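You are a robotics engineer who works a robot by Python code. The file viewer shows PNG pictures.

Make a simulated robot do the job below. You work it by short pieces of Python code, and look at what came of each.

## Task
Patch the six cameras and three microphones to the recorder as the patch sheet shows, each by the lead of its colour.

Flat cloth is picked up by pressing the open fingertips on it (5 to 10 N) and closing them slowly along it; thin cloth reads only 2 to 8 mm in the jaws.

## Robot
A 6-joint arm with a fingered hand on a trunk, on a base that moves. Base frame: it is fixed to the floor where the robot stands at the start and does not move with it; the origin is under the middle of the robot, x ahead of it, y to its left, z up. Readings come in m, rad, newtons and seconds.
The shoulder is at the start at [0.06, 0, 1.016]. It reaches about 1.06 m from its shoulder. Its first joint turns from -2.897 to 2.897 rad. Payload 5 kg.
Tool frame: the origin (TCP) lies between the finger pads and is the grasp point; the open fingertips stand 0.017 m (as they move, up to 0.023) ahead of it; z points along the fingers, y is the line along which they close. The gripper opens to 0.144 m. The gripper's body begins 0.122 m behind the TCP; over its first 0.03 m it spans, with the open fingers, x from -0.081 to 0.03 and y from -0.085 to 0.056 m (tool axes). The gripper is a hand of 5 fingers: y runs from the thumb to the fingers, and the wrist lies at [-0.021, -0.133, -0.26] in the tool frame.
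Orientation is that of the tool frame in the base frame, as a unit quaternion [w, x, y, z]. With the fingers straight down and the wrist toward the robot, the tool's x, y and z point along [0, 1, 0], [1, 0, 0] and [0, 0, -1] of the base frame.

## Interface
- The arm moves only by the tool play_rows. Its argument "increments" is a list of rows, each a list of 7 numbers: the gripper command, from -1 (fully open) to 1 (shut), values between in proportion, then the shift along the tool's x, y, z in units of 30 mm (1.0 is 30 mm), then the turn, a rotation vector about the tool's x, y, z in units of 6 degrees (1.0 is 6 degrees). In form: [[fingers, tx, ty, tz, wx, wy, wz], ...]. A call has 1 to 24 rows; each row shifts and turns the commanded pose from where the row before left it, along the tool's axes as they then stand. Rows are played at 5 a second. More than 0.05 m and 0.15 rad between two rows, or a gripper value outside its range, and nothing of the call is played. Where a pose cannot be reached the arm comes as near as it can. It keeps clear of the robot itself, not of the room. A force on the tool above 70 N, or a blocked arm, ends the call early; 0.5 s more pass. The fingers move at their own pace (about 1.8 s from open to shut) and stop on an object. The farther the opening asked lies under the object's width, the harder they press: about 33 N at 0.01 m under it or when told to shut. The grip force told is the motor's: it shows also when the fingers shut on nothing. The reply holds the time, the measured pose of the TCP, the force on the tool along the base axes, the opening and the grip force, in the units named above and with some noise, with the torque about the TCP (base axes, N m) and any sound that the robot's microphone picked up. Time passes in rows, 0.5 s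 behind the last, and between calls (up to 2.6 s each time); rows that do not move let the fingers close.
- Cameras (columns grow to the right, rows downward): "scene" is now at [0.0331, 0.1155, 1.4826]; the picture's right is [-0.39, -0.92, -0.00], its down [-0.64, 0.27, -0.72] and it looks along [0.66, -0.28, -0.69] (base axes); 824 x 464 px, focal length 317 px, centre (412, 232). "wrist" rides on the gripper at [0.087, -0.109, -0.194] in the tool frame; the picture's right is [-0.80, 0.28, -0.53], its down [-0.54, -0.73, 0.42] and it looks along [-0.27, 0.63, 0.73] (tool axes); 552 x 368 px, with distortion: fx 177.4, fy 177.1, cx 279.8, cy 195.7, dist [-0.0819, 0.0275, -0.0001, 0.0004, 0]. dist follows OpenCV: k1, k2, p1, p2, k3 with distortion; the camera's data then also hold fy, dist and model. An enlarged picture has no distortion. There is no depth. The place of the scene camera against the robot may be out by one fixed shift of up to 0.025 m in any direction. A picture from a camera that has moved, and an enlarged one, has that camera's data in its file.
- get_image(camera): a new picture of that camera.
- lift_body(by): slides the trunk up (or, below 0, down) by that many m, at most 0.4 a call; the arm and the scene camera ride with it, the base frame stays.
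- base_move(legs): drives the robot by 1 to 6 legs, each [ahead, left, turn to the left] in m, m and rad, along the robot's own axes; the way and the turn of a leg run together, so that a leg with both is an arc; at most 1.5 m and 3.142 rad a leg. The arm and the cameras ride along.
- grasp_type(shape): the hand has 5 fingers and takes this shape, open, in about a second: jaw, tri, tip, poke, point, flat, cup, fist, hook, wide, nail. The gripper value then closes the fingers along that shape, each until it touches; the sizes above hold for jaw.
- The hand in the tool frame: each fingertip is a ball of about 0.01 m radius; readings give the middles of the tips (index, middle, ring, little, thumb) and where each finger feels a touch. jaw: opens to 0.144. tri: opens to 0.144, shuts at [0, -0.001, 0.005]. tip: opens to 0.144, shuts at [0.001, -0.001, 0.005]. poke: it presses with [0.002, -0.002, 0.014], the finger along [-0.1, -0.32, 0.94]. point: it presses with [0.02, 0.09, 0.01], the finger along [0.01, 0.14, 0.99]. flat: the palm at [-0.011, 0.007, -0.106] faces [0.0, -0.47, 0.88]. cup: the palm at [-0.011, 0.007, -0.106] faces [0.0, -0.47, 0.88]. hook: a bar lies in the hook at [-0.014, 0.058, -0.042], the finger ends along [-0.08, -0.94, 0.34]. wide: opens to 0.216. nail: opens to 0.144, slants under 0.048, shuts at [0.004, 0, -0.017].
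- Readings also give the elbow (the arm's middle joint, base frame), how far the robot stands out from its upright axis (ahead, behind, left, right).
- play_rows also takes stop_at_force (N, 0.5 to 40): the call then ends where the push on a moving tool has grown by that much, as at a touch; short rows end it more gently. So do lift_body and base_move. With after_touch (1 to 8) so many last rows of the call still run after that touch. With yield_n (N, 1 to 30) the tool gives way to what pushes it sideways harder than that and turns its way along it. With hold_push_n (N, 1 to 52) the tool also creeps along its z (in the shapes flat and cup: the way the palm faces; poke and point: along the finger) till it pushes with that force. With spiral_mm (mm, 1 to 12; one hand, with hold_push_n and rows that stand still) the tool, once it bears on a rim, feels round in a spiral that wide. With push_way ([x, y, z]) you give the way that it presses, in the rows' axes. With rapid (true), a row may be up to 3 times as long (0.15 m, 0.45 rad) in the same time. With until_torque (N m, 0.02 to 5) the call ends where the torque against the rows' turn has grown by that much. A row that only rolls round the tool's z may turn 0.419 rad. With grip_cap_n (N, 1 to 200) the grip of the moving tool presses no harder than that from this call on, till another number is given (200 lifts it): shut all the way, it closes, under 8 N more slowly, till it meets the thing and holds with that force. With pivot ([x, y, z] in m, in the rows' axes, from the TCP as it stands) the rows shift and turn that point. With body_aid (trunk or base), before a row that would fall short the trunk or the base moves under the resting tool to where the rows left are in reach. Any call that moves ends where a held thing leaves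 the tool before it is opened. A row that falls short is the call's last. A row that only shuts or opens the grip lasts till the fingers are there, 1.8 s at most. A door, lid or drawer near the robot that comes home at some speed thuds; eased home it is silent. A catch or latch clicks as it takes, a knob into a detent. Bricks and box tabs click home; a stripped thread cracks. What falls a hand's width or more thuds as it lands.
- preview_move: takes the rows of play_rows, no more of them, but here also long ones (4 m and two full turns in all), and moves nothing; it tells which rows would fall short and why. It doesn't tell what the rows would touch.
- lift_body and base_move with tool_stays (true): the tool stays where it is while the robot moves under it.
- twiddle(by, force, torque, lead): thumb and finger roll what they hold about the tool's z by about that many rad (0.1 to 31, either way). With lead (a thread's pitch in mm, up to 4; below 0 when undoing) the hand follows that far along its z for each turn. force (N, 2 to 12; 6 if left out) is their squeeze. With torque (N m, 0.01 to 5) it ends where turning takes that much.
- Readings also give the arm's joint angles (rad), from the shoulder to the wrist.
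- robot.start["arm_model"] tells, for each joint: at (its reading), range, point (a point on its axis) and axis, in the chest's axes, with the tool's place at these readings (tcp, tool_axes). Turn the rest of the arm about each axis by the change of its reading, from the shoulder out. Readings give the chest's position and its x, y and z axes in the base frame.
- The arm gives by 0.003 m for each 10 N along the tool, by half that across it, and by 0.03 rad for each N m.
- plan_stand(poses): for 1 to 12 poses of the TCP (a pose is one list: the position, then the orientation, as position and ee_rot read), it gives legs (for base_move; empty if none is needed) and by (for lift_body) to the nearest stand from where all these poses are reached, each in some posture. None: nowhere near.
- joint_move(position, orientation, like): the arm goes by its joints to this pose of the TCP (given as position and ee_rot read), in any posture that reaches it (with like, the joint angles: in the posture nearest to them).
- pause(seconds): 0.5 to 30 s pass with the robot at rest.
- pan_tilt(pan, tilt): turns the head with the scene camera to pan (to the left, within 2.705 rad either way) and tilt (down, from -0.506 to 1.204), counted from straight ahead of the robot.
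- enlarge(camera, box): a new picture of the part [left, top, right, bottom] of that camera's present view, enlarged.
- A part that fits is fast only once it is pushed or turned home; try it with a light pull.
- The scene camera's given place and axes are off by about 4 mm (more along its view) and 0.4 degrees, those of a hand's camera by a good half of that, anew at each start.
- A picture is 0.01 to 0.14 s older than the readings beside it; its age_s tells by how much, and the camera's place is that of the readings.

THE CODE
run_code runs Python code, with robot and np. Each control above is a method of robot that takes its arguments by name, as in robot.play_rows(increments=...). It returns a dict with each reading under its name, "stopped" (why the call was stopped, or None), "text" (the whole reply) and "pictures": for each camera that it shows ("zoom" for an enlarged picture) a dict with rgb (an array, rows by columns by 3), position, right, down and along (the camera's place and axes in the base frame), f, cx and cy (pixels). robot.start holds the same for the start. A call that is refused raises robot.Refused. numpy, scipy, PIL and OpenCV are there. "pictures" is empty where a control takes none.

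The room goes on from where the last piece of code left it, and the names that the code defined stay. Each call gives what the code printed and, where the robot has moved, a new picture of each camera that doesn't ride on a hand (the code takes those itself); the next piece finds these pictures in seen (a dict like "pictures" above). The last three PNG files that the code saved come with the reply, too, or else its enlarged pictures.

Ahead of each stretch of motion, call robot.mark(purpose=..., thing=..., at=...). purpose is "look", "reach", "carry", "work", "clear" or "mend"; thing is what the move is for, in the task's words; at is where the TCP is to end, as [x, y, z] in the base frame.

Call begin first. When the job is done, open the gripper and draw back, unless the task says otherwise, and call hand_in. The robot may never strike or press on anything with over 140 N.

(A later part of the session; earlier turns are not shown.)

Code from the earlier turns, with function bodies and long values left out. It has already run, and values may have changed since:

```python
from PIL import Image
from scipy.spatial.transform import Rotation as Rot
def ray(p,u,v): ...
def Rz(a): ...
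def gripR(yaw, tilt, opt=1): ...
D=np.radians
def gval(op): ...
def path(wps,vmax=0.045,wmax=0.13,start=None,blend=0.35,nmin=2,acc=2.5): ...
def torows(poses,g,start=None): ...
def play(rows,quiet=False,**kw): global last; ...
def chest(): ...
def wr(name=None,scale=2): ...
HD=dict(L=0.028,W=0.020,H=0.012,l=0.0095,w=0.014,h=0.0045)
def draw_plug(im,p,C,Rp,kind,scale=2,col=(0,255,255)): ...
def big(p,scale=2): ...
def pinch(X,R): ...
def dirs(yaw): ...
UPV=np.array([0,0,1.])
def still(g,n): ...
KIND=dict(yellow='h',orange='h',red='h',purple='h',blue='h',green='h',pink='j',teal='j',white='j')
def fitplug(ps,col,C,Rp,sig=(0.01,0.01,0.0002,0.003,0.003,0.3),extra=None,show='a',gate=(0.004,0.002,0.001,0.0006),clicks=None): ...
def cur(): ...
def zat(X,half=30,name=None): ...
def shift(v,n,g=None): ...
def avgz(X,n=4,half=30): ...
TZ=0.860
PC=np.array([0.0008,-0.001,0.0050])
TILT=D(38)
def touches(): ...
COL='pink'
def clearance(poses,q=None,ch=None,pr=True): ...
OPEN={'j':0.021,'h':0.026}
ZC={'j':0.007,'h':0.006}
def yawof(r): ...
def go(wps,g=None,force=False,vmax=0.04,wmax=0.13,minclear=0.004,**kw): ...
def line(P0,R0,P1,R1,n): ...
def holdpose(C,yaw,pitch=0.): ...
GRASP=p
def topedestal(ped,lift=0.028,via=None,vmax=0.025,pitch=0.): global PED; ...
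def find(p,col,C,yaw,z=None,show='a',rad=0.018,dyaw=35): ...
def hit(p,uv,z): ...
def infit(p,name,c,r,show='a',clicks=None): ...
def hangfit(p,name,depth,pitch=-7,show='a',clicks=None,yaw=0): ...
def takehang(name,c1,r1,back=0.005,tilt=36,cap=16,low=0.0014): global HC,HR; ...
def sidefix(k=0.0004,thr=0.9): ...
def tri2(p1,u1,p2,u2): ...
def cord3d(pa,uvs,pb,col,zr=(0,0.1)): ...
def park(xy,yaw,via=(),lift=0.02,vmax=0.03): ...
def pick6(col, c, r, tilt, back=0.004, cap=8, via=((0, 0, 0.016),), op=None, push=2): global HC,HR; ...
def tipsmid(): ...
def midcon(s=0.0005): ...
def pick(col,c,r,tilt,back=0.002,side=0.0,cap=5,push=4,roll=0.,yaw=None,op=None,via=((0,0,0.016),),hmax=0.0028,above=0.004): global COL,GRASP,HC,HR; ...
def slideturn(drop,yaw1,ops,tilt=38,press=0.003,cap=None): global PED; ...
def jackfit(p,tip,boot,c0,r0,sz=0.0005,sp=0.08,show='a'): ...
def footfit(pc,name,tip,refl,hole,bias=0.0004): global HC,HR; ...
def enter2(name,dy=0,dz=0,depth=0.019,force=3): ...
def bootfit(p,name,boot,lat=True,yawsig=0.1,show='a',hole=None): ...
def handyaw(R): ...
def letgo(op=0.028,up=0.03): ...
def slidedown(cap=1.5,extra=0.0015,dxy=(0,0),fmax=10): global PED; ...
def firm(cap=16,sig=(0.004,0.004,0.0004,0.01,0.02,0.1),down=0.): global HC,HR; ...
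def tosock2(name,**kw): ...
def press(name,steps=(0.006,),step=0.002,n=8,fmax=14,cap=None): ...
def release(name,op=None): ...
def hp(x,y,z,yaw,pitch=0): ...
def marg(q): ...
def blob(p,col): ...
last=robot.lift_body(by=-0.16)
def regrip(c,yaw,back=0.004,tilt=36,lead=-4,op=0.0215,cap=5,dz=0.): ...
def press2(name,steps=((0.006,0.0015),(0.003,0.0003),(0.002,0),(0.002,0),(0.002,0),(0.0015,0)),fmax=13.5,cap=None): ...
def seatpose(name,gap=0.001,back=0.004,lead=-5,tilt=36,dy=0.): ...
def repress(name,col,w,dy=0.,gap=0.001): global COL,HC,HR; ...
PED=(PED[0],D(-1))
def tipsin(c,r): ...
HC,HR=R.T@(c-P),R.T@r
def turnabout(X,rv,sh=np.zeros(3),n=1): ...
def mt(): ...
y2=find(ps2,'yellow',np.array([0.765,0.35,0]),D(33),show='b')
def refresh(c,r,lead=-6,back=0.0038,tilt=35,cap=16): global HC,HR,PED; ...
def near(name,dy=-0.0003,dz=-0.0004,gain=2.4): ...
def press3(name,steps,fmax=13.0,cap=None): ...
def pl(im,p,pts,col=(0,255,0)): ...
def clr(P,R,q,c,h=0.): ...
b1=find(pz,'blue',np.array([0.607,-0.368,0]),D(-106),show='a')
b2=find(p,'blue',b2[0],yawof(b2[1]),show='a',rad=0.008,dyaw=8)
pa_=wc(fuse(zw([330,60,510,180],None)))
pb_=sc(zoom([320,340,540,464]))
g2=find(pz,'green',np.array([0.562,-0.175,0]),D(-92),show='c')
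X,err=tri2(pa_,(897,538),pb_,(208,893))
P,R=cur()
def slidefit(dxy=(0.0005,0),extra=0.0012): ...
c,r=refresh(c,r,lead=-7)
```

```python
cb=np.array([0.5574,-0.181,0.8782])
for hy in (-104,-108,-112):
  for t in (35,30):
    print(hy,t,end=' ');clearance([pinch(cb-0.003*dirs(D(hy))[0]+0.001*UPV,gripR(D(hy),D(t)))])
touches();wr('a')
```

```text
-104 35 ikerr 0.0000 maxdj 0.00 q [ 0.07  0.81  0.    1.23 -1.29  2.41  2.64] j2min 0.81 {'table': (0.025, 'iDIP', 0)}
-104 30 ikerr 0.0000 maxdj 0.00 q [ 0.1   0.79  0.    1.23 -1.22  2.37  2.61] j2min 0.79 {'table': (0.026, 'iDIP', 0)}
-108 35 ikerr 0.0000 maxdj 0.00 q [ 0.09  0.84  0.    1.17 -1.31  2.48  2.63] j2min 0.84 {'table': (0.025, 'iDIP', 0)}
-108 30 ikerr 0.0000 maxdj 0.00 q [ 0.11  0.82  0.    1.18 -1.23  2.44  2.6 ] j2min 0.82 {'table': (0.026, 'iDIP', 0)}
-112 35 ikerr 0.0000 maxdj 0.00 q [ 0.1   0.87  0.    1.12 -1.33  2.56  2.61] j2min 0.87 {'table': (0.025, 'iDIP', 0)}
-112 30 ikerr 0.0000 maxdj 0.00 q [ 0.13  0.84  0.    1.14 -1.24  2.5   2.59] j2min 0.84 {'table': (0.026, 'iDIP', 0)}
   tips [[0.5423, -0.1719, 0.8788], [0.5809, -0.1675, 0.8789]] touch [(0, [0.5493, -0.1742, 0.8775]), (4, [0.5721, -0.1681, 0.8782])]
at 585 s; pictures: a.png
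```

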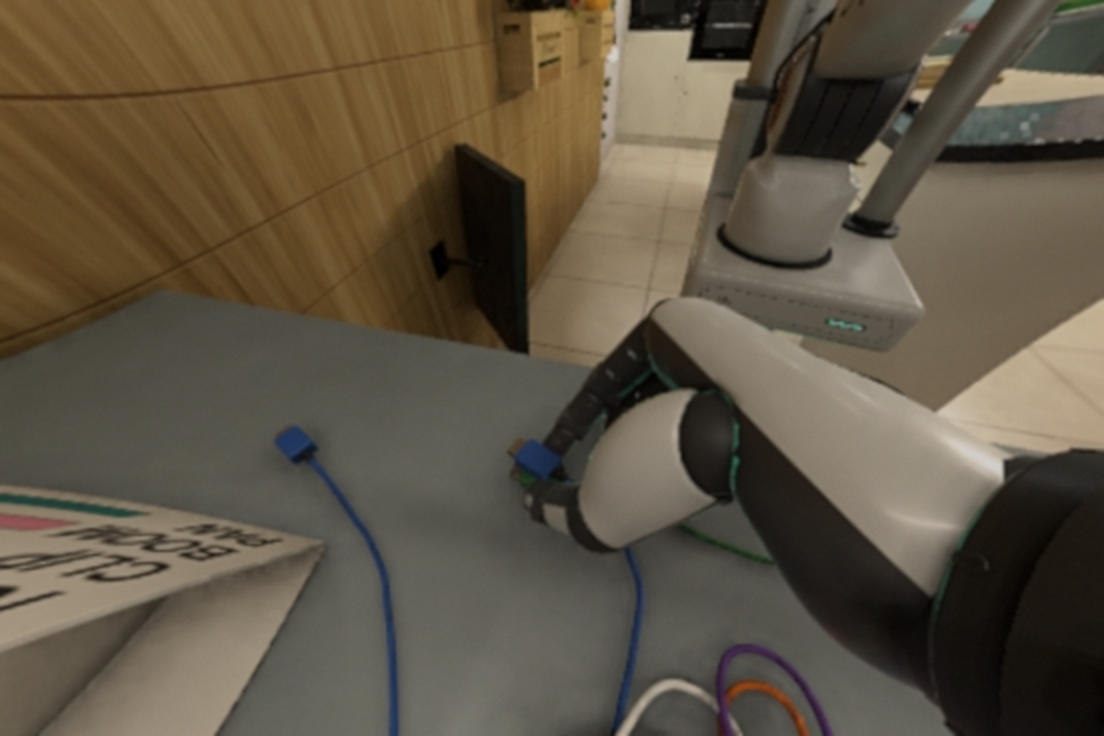

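```python
robot.mark(purpose='mend',thing='blue plug, turned by its cord on the rest',at=list(map(float,cb)))
a_,l_=dirs(D(-106));tg=pinch(cb-0.002*a_+0.0008*l_+0.001*UPV,gripR(D(-110),D(35)));P,R=cur()
play(torows(line(P,R,*tg,4),gval(0.0245))+still(gval(0.0245),1)+still(1,2),grip_cap_n=6,quiet=True);touches();print(last['finger_force'],last['ft_force'])
robot.get_image(camera='wrist');p=zat(cb+0.004*a_,28);P,R=cur()
c,r=fitplug(p,COL,cb,Rz(D(-106)),sig=(0.006,0.004,0.001,0.05,0.08,0.2),extra=midcon(0.0015),gate=(0.004,0.002,0.001,0.0007),show='b');tipsin(c,r)
```

```text
tips [[0.541, -0.1729, 0.8806], [0.5764, -0.1841, 0.8818]] touch [(0, [0.5478, -0.1775, 0.88]), (4, [0.5679, -0.1824, 0.8809])]
5.9 [-0.3, -0.5, -0.8]
blue centre [ 0.5556 -0.1824  0.8786] yaw,pitch(down+),roll [-121.6   -2.1    0.7] n [226] rms mm [0.06] moved mm [ 1.9 -1.3  0.4]
   tips in plug (index, thumb) [[-0.0, -17.6, 2.4], [-8.9, 18.4, 3.5]] grip 5.9
at 587 s; pictures: scene, b.png
```

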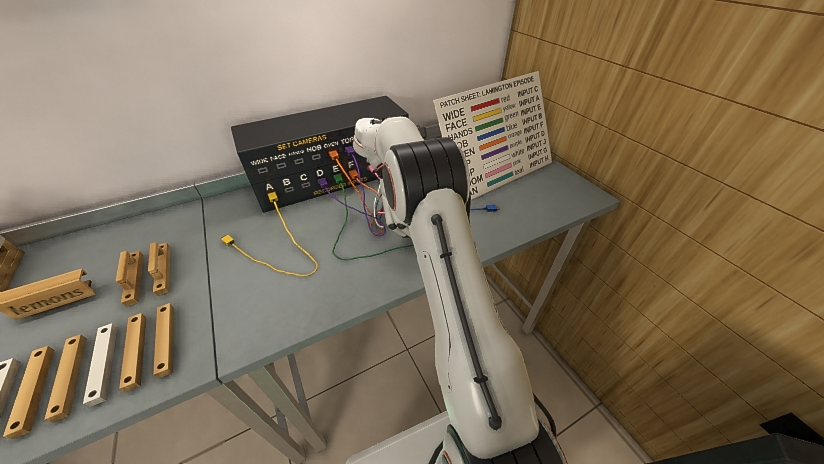

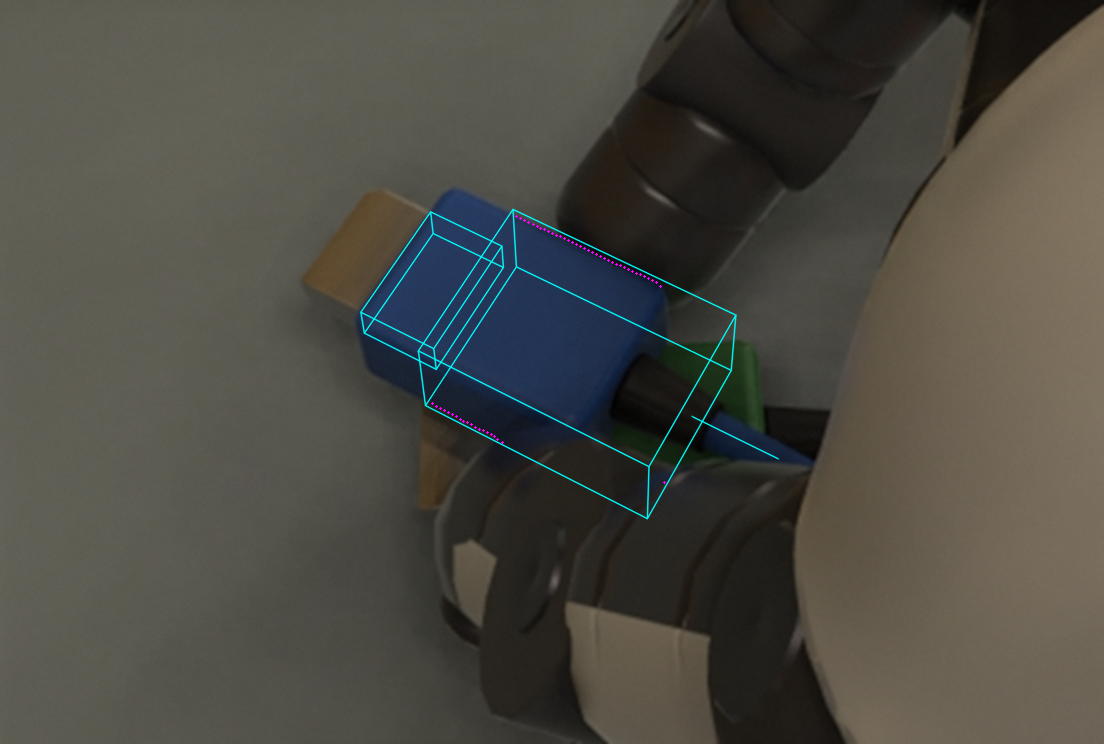

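```python
c,r=fitplug(p,COL,c+0.0088*r[:,0],r,sig=(0.006,0.004,0.001,0.05,0.08,0.2),gate=(0.003,0.0015,0.0007),show='b');tipsin(c,r)
P,R=cur();HC,HR=R.T@(c-P),R.T@r
robot.mark(purpose='mend',thing='blue plug, laid on the table for a fresh pinch',at=[0.548,-0.225,0.875])
r_=go([holdpose(c+0.003*UPV+0.012*r[:,0],yawof(r)),hp(0.545,-0.238,0.880,-100),hp(0.545,-0.242,0.875,-100)],g=1,vmax=0.014,wmax=0.1,quiet=True);touches()
r_=play(shift(-UPV*0.007,3),stop_at_force=2,quiet=True);print(bool(r_['stopped']));touches();P,R=cur();C=P+R@HC;print(C.round(4))
play(still(gval(0.028),1)+shift(UPV*0.003,1,gval(0.028)),quiet=True)
for i in range(2): robot.get_image(camera='wrist')
p=zat(np.r_[C[:2],0.866],35);b2=find(p,'blue',C,D(-103),show='a',rad=0.015,dyaw=28);tipsin(*b2)
```

```text
blue centre [ 0.5506 -0.1899  0.8782] yaw,pitch(down+),roll [-116.9  -12.8    1.8] n [579] rms mm [0.32] moved mm [ 0.1 -0.4 -0.7]
   tips in plug (index, thumb) [[-9.6, -16.3, 5.3], [-15.2, 20.4, 6.7]] grip 5.9
ikerr 0.0000 maxdj 0.08 q [ 0.19  0.69  0.    1.35 -1.14  2.15  2.46] j2min 0.68 {'table': (0.027, 'iDIP', 7)}
   tips [[0.5309, -0.2293, 0.88], [0.5695, -0.2305, 0.8794]] touch [(0, [0.5382, -0.2328, 0.8786]), (4, [0.5594, -0.2295, 0.8793])]
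True
   tips [[0.5299, -0.2303, 0.8746], [0.5679, -0.2322, 0.8736]] touch [(0, [0.5372, -0.2332, 0.875]), (4, [0.5577, -0.232, 0.8755])]
[ 0.5443 -0.2426  0.8692]
   coarse score 0.85 moved mm [-3.8 -1.7  0. ]
blue centre [ 0.5402 -0.2441  0.866 ] yaw,pitch(down+),roll [-124.7   -0.    -0. ] n [326] rms mm [0.24] moved mm [ 0.  -0.3 -0. ]
   tips in plug (index, thumb) [[-2.4, -20.6, 11.5], [-28.3, 19.6, 11.3]] grip 0.0
at 592 s; pictures: scene, b.png, a.png
```

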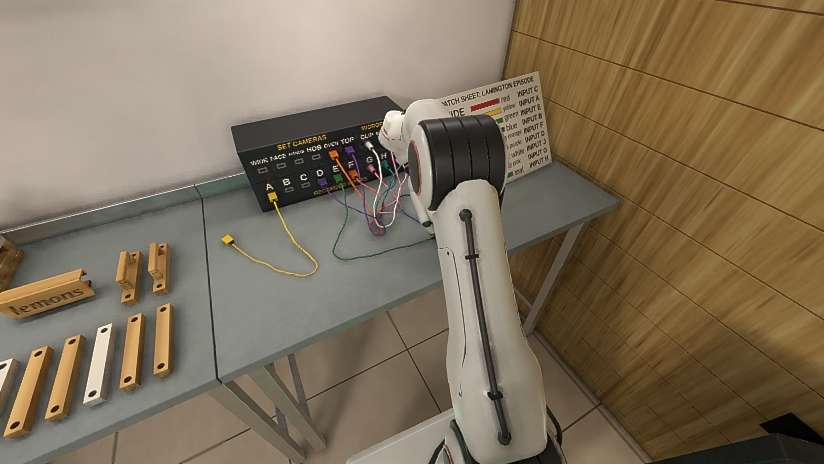

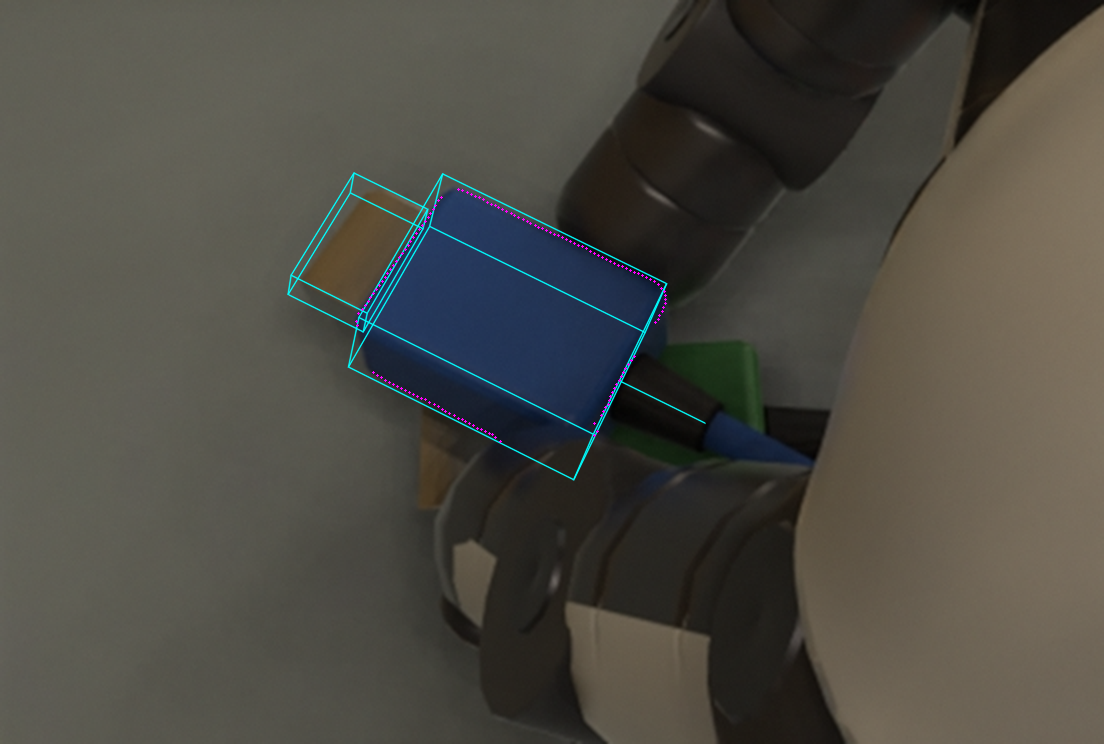

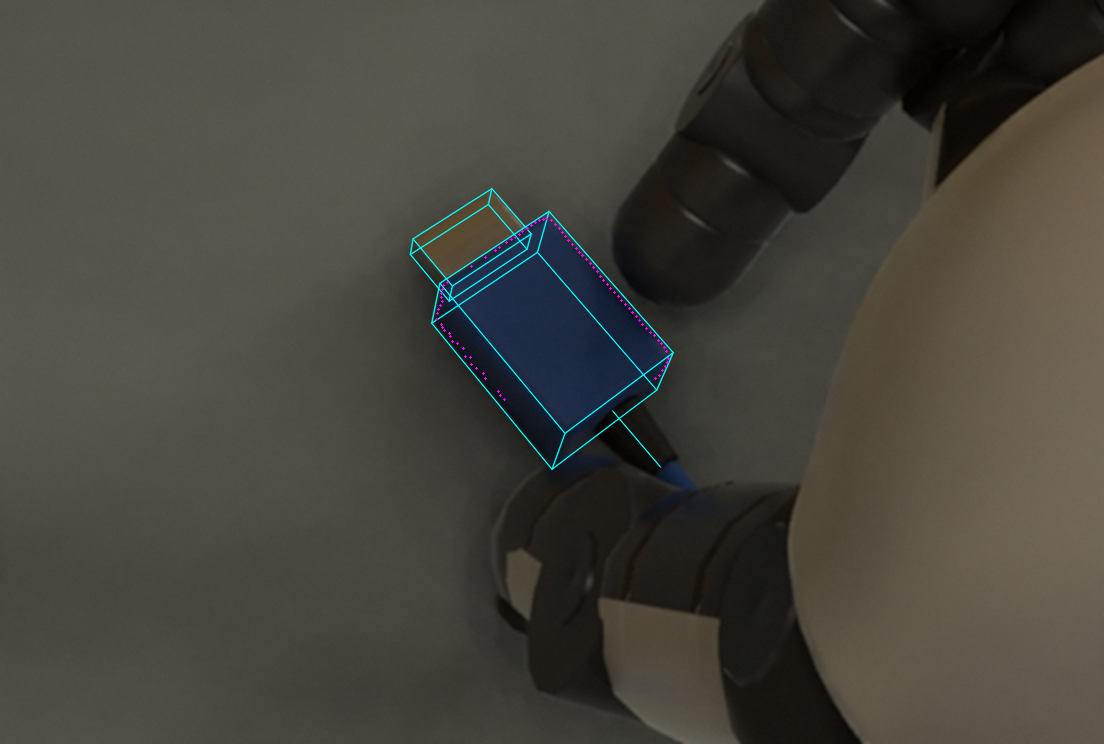

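```python
import inspect
p=robot.get_image(camera='scene')['pictures']['scene']
Image.fromarray(p['rgb']).resize((1648,928),Image.LANCZOS).save('a.png')
w=robot.get_image(camera='wrist')['pictures']['wrist']
Image.fromarray(w['rgb']).resize((1104,736),Image.LANCZOS).save('b.png')
print(cur(),last['joints'] if 'joints' in last else last.keys())
print(b1,b2,g2,y2)
```

```text
(array([ 0.5482, -0.2286,  0.8812]), array([[-0.0526, -0.9983, -0.0249],
       [-0.9264,  0.0581, -0.372 ],
       [ 0.3728,  0.0035, -0.9279]])) dict_keys(['stopped', 'text', 't', 'position', 'ee_rot', 'ft_force', 'ft_torque', 'opening', 'finger_force', 'shape', 'fingertips', 'joint angles', 'elbow', "joints allow a turn about the tool's z of", 'trunk travel left (down, up)', 'robot x, y, heading', 'stands out', 'chest position', 'chest axes', 'head pan, tilt', 'pictures'])
(array([ 0.6067, -0.3682,  0.866 ]), array([[-0.2677,  0.9635,  0.0003],
       [-0.9635, -0.2677, -0.0001],
       [-0.    , -0.0003,  1.    ]])) (array([ 0.5402, -0.2441,  0.866 ]), array([[-0.5692,  0.8222,  0.    ],
       [-0.8222, -0.5692, -0.    ],
       [ 0.    , -0.    ,  1.    ]])) (array([ 0.5627, -0.1731,  0.866 ]), array([[ 0.0812,  0.9967,  0.0001],
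       [-0.9967,  0.0812,  0.    ],
       [ 0.    , -0.0001,  1.    ]])) (array([0.7621, 0.3448, 0.866 ]), array([[ 0.8931, -0.4499,  0.0002],
       [ 0.4499,  0.8931, -0.0002],
       [-0.0001,  0.0003,  1.    ]]))
at 592 s; pictures: a.png, b.png
```

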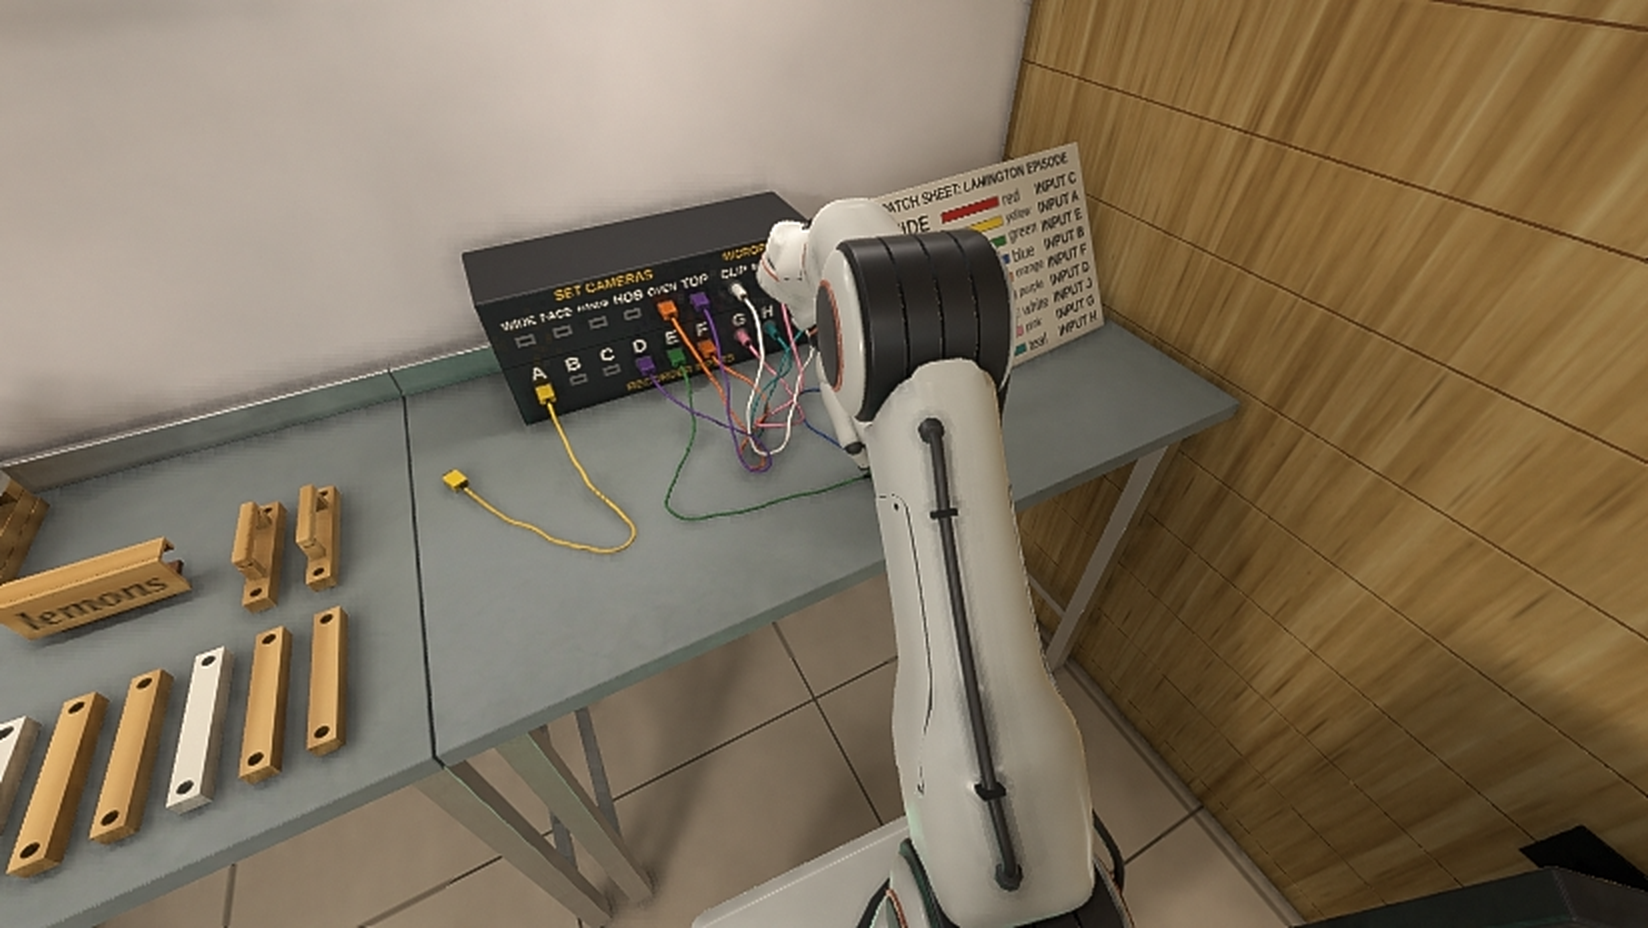

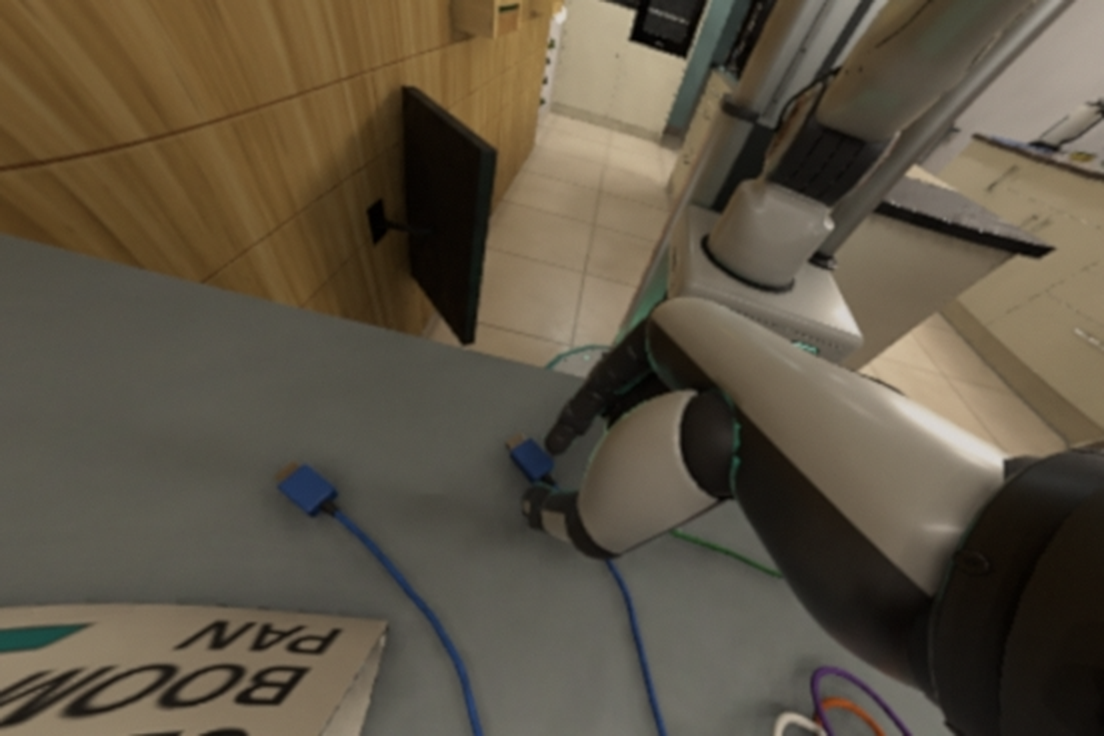

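```python
print(HD,PC,ZC,np.degrees(TILT))
p=zat(b2[0],30);b2=find(p,'blue',b2[0],yawof(b2[1]),rad=0.008,dyaw=15)
c,r=b2;y=yawof(r);q=np.array(last['joint angles']);print(q)
for yy in(-110,-115,-120,-125,-129):
  for tl in(20,28,35):
    a,lf=dirs(D(yy));P,R=pinch(np.r_[c[:2],TZ+0.014]-0.004*dirs(y)[0],gripR(D(yy),D(tl)))
    q2,e,o,pts=clr(P,R,q,*chest());print(yy,tl,q2.round(2),round(e,4),{k:v for k,v in o.items() if v[0]<0.06})
```

```text
{'L': 0.0268, 'W': 0.0192, 'H': 0.012, 'l': 0.009, 'w': 0.014, 'h': 0.0045} [ 0.0008 -0.001   0.005 ] {'j': 0.007, 'h': 0.006} 38.0
   coarse score 0.91 moved mm [ 0.2 -0.   0. ]
blue centre [ 0.5402 -0.2442  0.866 ] yaw,pitch(down+),roll [-124.6   -0.    -0. ] n [477] rms mm [0.13] moved mm [ 0.1 -0.1 -0. ]
[ 0.188  0.691  0.     1.349 -1.14   2.157  2.454]
-110 20 [ 0.28  0.78  0.    1.2  -1.11  2.34  2.48] 0.0 {'sheet': (0.056, 'wrist')}
-110 28 [ 0.23  0.81  0.    1.19 -1.21  2.37  2.57] 0.0 {}
-110 35 [ 0.19  0.84  0.    1.19 -1.3   2.41  2.62] 0.0 {}
-115 20 [ 0.29  0.81  0.    1.15 -1.1   2.4   2.5 ] 0.0 {'sheet': (0.044, 'wrist')}
-115 28 [ 0.25  0.84  0.    1.13 -1.22  2.45  2.56] 0.0 {'sheet': (0.054, 'wrist')}
-115 35 [ 0.21  0.88  0.    1.11 -1.33  2.51  2.6 ] 0.0 {}
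-120 20 [ 0.31  0.83  0.    1.11 -1.1   2.46  2.52] 0.0 {'sheet': (0.032, 'wrist')}
-120 28 [ 0.27  0.88  0.    1.08 -1.24  2.53  2.56] 0.0 {'sheet': (0.037, 'wrist')}
-120 35 [ 0.23  0.92  0.    1.04 -1.37  2.62  2.56] 0.0 {'sheet': (0.05, 'wrist')}
-125 20 [ 0.33  0.86  0.    1.07 -1.09  2.51  2.55] 0.0 {'sheet': (0.023, 'wrist')}
-125 28 [ 0.29  0.91  0.    1.02 -1.26  2.61  2.55] 0.0 {'sheet': (0.022, 'wrist')}
-125 35 [ 0.25  0.96  0.    0.97 -1.44  2.75  2.51] 0.0 {'sheet': (0.031, 'wrist')}
-129 20 [ 0.35  0.87  0.    1.04 -1.08  2.54  2.57] 0.0 {'sheet': (0.017, 'wrist')}
-129 28 [ 0.31  0.93  0.    0.98 -1.27  2.68  2.54] 0.0 {'sheet': (0.01, 'wrist')}
-129 35 [ 0.27  0.99  0.    0.92 -1.5   2.86  2.45] 0.0003 {'sheet': (0.016, 'wrist')}
at 592 s; pictures: a.png
```

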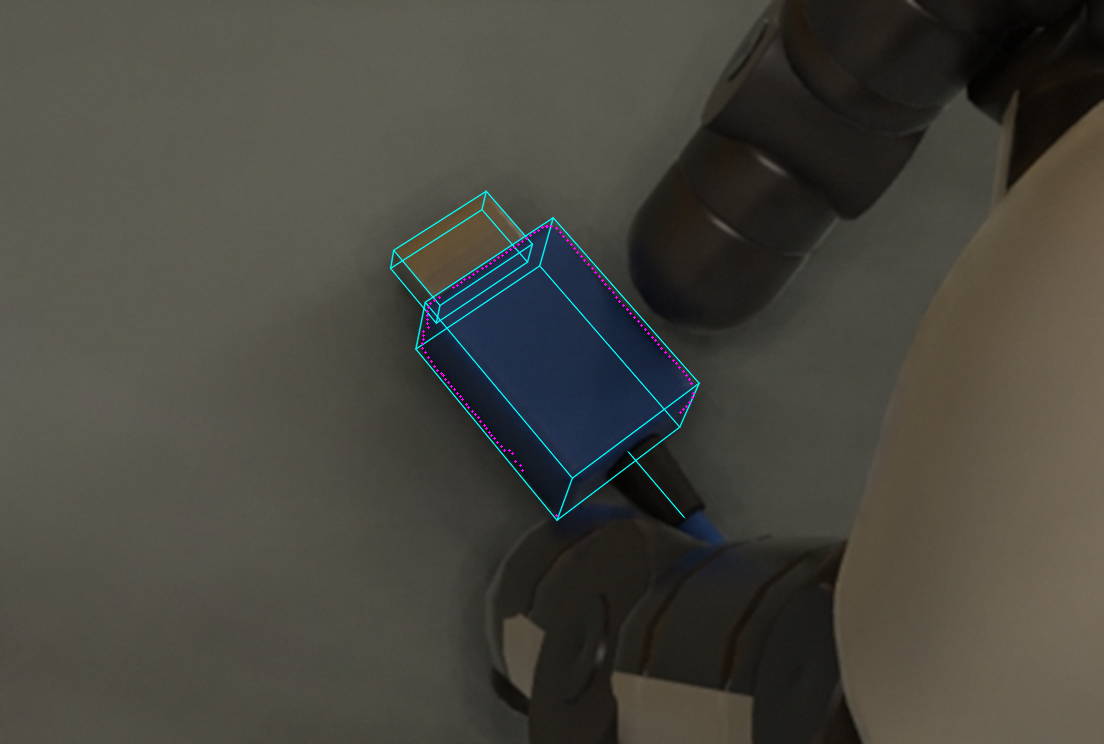

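```python
def pick(col,c,r,tilt,back=0.002,side=0.0,cap=5,push=4,roll=0.,yaw=None,op=None,via=((0,0,0.016),),hmax=0.0028,above=0.004,pre=(),opt=1,z0=None):
    global COL,HC,HR,GRASP
    COL=col;yaw=yawof(r) if yaw is None else yaw;a,lf=dirs(yaw);Rg=Rot.from_rotvec(a*roll).as_matrix()@gripR(yaw,tilt,opt)
    ht=0.0122+0.0018*min(1,tilt/D(30))
    Xg=np.r_[c[:2],TZ+ht]-back*a+side*lf
    robot.mark(purpose='reach',thing=col+' plug on the table',at=list(map(float,pinch(Xg,Rg)[0])))
    w=list(pre)+[pinch(Xg+v[0]*a+v[1]*lf+v[2]*UPV,Rg) for v in via]+[pinch(Xg+above*UPV,Rg)]
    ps=path(w,vmax=0.014,acc=1.5);clearance(ps)
    play(torows(ps,gval(op or OPEN[KIND[col]])),quiet=True)
    P,R=cur();err=Xg-(P+R@PC);err[2]=0
    if np.linalg.norm(err)<0.0015: err*=0
    r_=play(shift(err-UPV*0.002,1)+shift(-UPV*(0.004+above),4),stop_at_force=3,quiet=True);touches()
    if not r_['stopped']: print('no table touch')
    P,R=cur();hz=(P+R@PC)[2]-TZ;print('   pinch height %.4f'%hz,'xy error',((P+R@PC-Xg)[:2]*1000).round(1))
    if hz>ht+hmax: raise RuntimeError('stopped too high')
    way=[float(x) for x in R.T@(-UPV)]
    play(still(1,2),grip_cap_n=cap,hold_push_n=push,push_way=way,quiet=True);touches();print('   grip',last['finger_force'],last['fingertips'][0],last['fingertips'][4])
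    GRASP=zat(c+a*0.008,32);P,R=cur()
    HC=R.T@(c-P);HC[1]=-0.001;HR=R.T@Rz(yaw)
    c2,r2=fitplug(GRASP,col,c,r,sig=(0.004,0.004,0.0005,0.03,0.02,0.1),extra=midcon(0.001),gate=(0.003,0.0015,0.0007));HC,HR=R.T@(c2-P),R.T@r2
    print('   tips mid in plug',(r2.T@(tipsmid()-c2)*1000).round(1))
    if last['finger_force']<2 or sum(t is not None for t in (last.get('touch') or []))<2: raise RuntimeError('no grip')
P,R=cur();touches()
pick('blue',*b2,D(33),back=0.004,cap=6,op=0.026,yaw=D(-126),pre=[(P+0.013*UPV,R)],via=((0,0,0.013),))
```

```text
tips [[0.5246, -0.2304, 0.8775], [0.5725, -0.232, 0.8773]] touch []
ikerr 0.0000 maxdj 0.15 q [ 0.27  0.95  0.    0.97 -1.41  2.75  2.5 ] j2min 0.68 {'sheet': (0.023, 'wrist', 6), 'table': (0.024, 'iDIP', 6)}
   tips [[0.5258, -0.2262, 0.8734], [0.5635, -0.254, 0.8744]] touch []
   pinch height 0.0141 xy error [ 2.  -0.2]
   tips [[0.5301, -0.2305, 0.8748], [0.558, -0.2507, 0.8751]] touch [(0, [0.5352, -0.2337, 0.8718]), (4, [0.554, -0.2465, 0.8692])]
   grip 5.9 [0.0016, 0.0159, 0.0048] [0.0016, -0.0185, 0.0045]
blue centre [ 0.541  -0.2439  0.8659] yaw,pitch(down+),roll [-124.3   -1.9   -0.2] n [447] rms mm [0.26] moved mm [-0.6  0.5 -0.1]
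   tips mid in plug [-4.3  0.7  8.5]
at 597 s; pictures: scene, a.png
```

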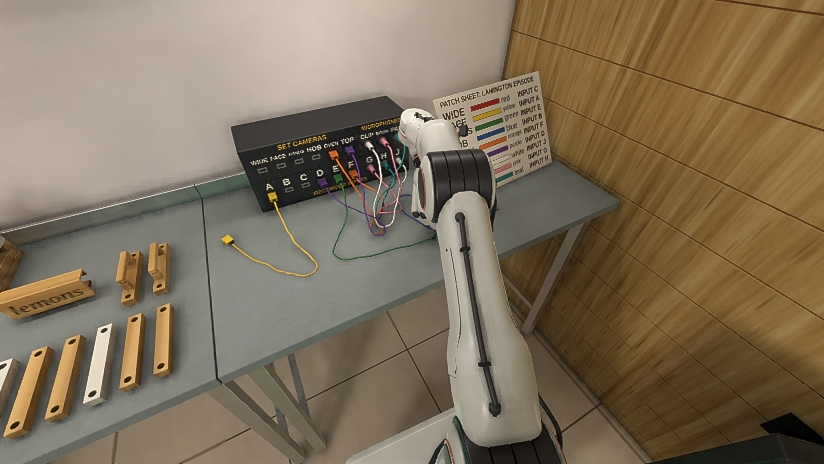

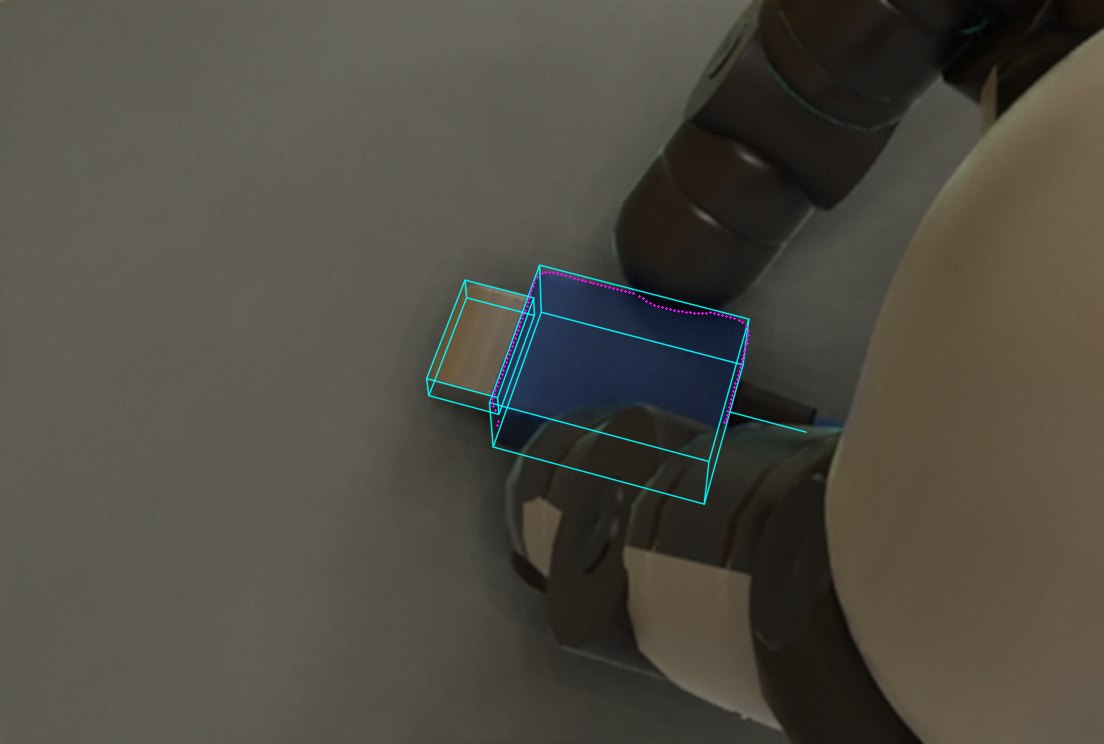

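```python
P,R=cur()
robot.mark(purpose='carry',thing='blue plug, rested on a flat plug for a deeper grip',at=list(map(float,hp(0.5627,-0.173,0.878,-85)[0])))
r_=go([(P+0.03*UPV,R),hp(0.556,-0.195,0.906,-98),hp(0.561,-0.170,0.900,-85)],vmax=0.02);touches()
for i in range(2): robot.get_image(camera='wrist')
p=zat(np.r_[g2[0][:2],0.882],45);P,R=cur();im=big(p);draw_plug(im,p,P+R@HC,R@HR,'h');draw_plug(im,p,*g2,'h',col=(255,255,0));Image.fromarray(im).save('b.png')
```

```text
ikerr 0.0000 maxdj 0.15 q [ 0.01  0.63  0.    1.42 -1.24  2.19  2.57] j2min 0.63 {'sheet': (0.023, 'wrist', 0), 'table': (0.027, 'iDIP', 0)}
t 599.7 | position [0.5583, -0.1628, 0.9113] | ee_rot [0.184, 0.701, -0.661, 0.196] | ft_force [-0.8, 1.2, -0.2] | ft_torque [0.01, 0.05, -0.01] | opening 0.0171 | finger_force 5.9 | joint angles [0.003, 0.634, 0.0, 1.422, -1.248, 2.194, 2.567]
   > touch: [[-0.0001, 0.0089, 0.0073], -, -, -, [-0.001, -0.0108, 0.0071]]
   > joints allow a turn about the tool's z of: [0.524, -2.967]
   tips [0.0016, 0.0159, 0.0048] [0.0015, -0.0205, 0.0043] stopped: None
   tips [[0.5427, -0.1676, 0.908], [0.579, -0.1651, 0.9084]] touch [(0, [0.5496, -0.167, 0.905]), (4, [0.5693, -0.165, 0.9047])]
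at 600 s; pictures: scene, b.png
```

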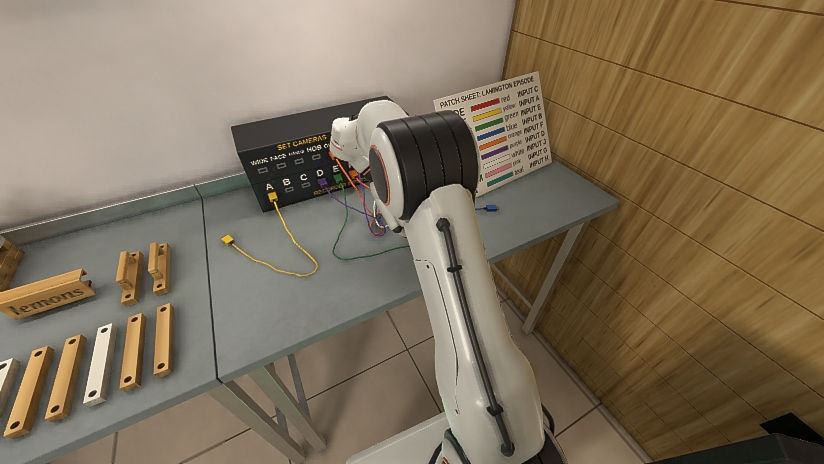

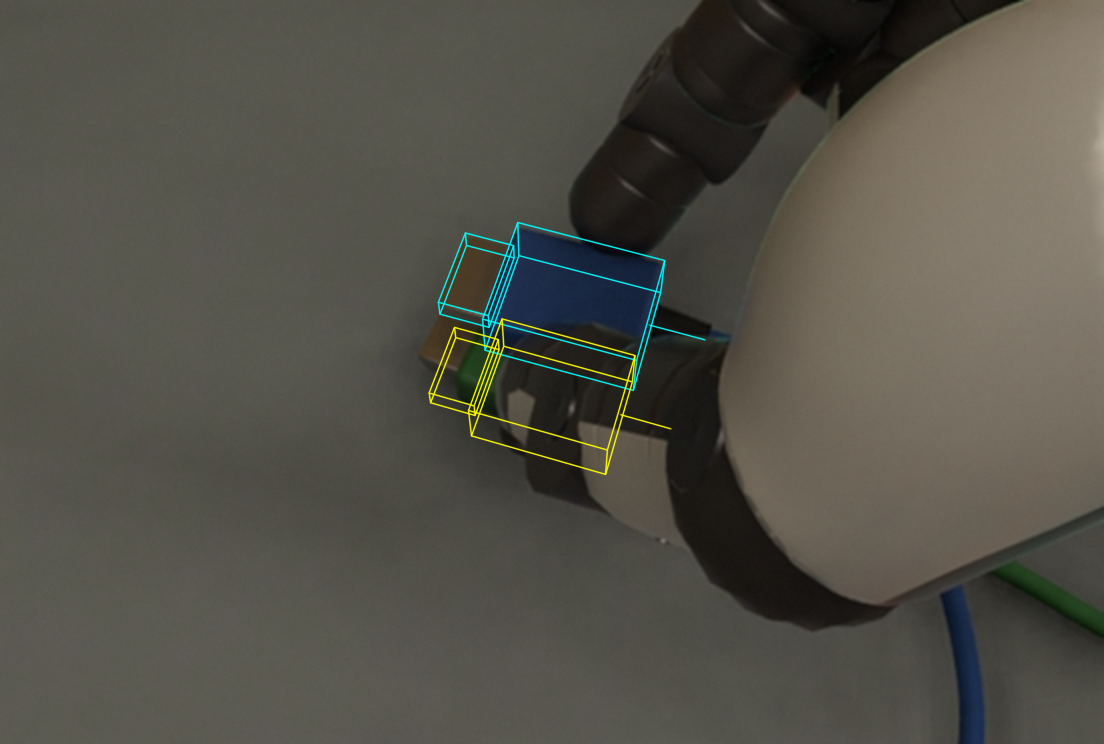

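```python
pg=avgz(np.r_[0.556,-0.188,0.868],3,16);im=big(pg);im=np.clip(im*1.8,0,255).astype(np.uint8);Image.fromarray(im).save('a.png')
```

```text
at 600 s; pictures: a.png
```

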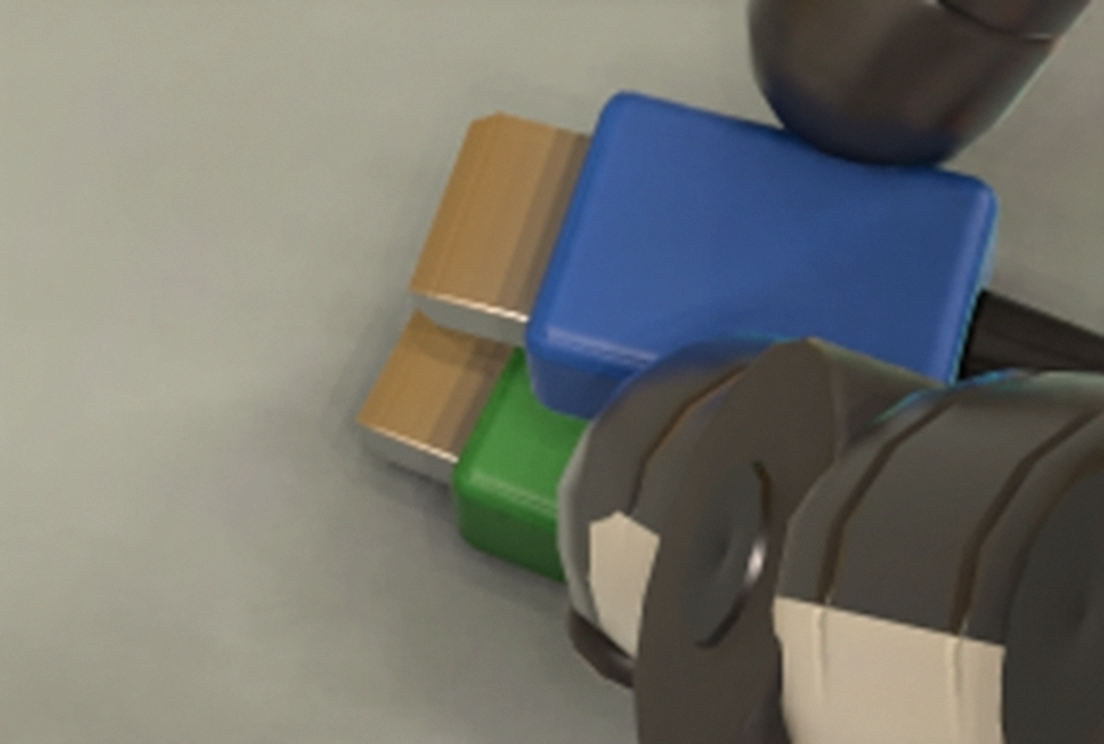

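```python
zt=TZ+0.006+HD['h']/2
A=hit(pg,(358,421),zt);B_=hit(pg,(418,311),zt);C_=hit(pg,(457,461),zt)
print(A,B_,C_,np.degrees(np.arctan2(*(A-C_)[[1,0]])),np.degrees(np.arctan2(*(A-B_)[[1,0]]))-90)
E=hit(pg,(452,480),TZ+0.0115);F_=hit(pg,(518,347),TZ+0.0115);print(E,F_,np.degrees(np.arctan2(*(E-F_)[[1,0]]))-90)
yy=D(-92);a,lf=dirs(yy);cg=A-a*(HD['l']+HD['L']/2)-lf*HD['w']/2;cg[2]=TZ+0.006;print(cg)
im=np.clip(big(pg)*1.8,0,255).astype(np.uint8);draw_plug(im,pg,cg,Rz(yy),'h',col=(255,255,0));P,R=cur();draw_plug(im,pg,P+R@HC,R@HR,'h');Image.fromarray(im).save('a.png')
```

```text
[ 0.5651 -0.1999  0.8682] [ 0.5555 -0.1995  0.8682] [ 0.5654 -0.1918  0.8682] -91.69481779929141 -92.19674607954418
[ 0.5681 -0.1907  0.8715] [ 0.5569 -0.1905  0.8715] -91.040177927615
[ 0.5589 -0.1772  0.866 ]
at 600 s; pictures: a.png
```

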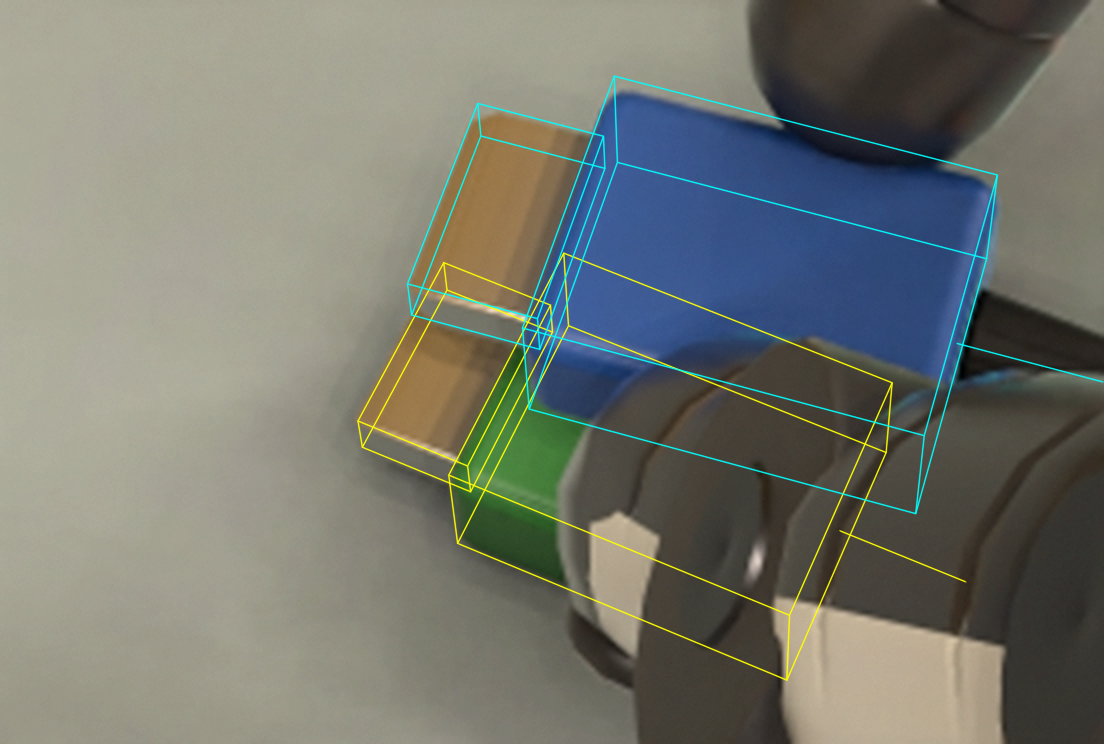

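```python
g2=(cg.copy(),Rz(D(-92)))
HC=HC+np.array([0,-0.0008,0])
pc,pr=g2;py=yawof(pr);pa,pl=dirs(py);Cp=np.r_[pc[:2],TZ+0.018]-0.0005*pa;PED=(Cp,py)
r_=go([holdpose(Cp+0.012*UPV,py),holdpose(Cp+0.004*UPV,py)],vmax=0.012);touches()
P,R=cur();print('over pedestal',((P+R@HC-Cp)*1000).round(1))
for i in range(2): robot.get_image(camera='wrist')
p=zat(Cp+0.006*pa,24);im=np.clip(big(p)*1.6,0,255).astype(np.uint8);draw_plug(im,p,P+R@HC,R@HR,'h');draw_plug(im,p,pc,pr,'h',col=(255,255,0));Image.fromarray(im).save('a.png')
```

```text
ikerr 0.0000 maxdj 0.04 q [ 0.04  0.7   0.    1.35 -1.22  2.24  2.61] j2min 0.65 {'table': (0.036, 'iDIP', 3)}
t 601.1 | position [0.5588, -0.1678, 0.8922] | ee_rot [-0.192, -0.657, 0.706, -0.184] | ft_force [-0.5, -0.7, -1.0] | ft_torque [0.0, -0.03, 0.0] | opening 0.0176 | finger_force 6.5 | joint angles [0.042, 0.7, 0.0, 1.356, -1.213, 2.239, 2.615]
   > touch: [[-0.0005, 0.0091, 0.0067], -, -, -, [-0.0011, -0.0109, 0.0065]]
   > joints allow a turn about the tool's z of: [0.349, -3.142]
   tips [0.0016, 0.0159, 0.0048] [0.0, -0.0186, 0.0043] stopped: None
   tips [[0.5427, -0.1705, 0.8888], [0.5772, -0.1713, 0.8886]] touch [(0, [0.5496, -0.1702, 0.8861]), (4, [0.5696, -0.1709, 0.8861])]
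over pedestal [0.8 0.8 2.6]
at 601 s; pictures: scene, a.png
```

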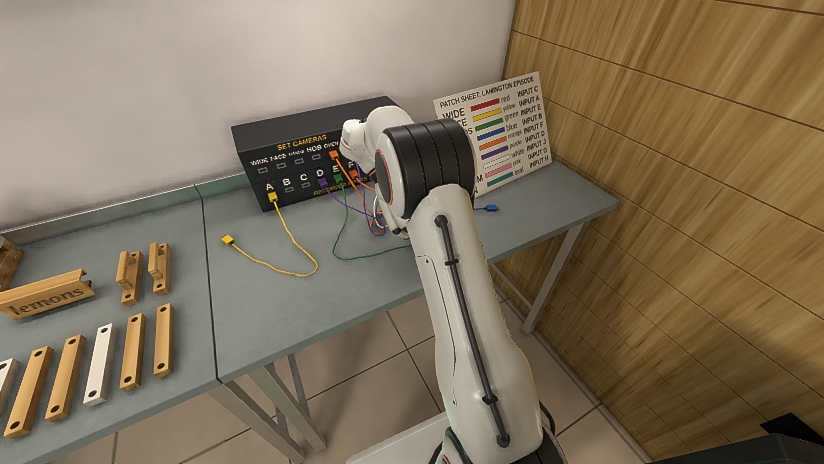

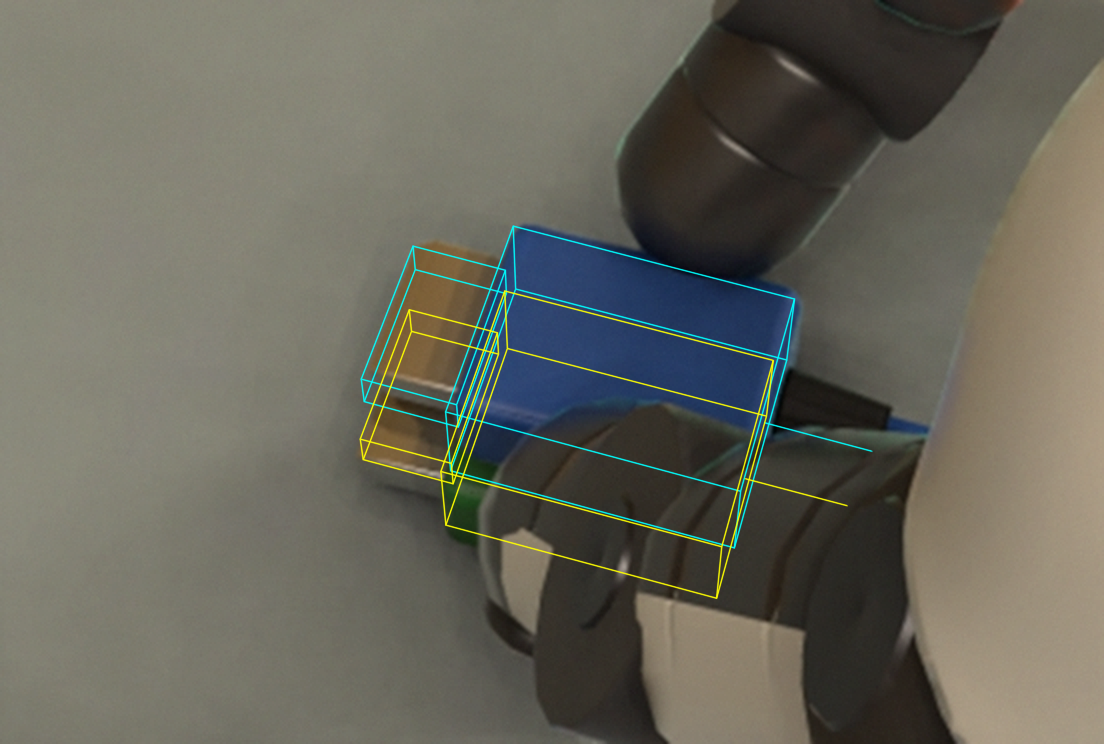

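```python
HC=HC+np.array([0,0.0007,0])
c,r=slidefit(dxy=(0.0008,0.0015),extra=0.0012)
```

```text
tips [[0.5437, -0.1728, 0.8757], [0.5799, -0.1752, 0.8769]] touch [(0, [0.5516, -0.1739, 0.875]), (4, [0.5713, -0.1737, 0.8763])]
   stopped False F [0.2, -0.1, 1.2] grip 1.5 tips above axis mm -1.7
[0.0006, 0.0173, 0.0057] [0.001, -0.0189, 0.0048] 0.017
blue centre [ 0.5602 -0.1784  0.878 ] yaw,pitch(down+),roll [-93.   -0.   -0.6] n [644] rms mm [0.13] moved mm [ 1.1 -1.2 -0. ]
   tips in plug (index, thumb) [[-5.3, -17.0, -2.6], [-4.9, 19.2, -1.0]] grip 1.5
at 603 s; pictures: scene, a.png
```

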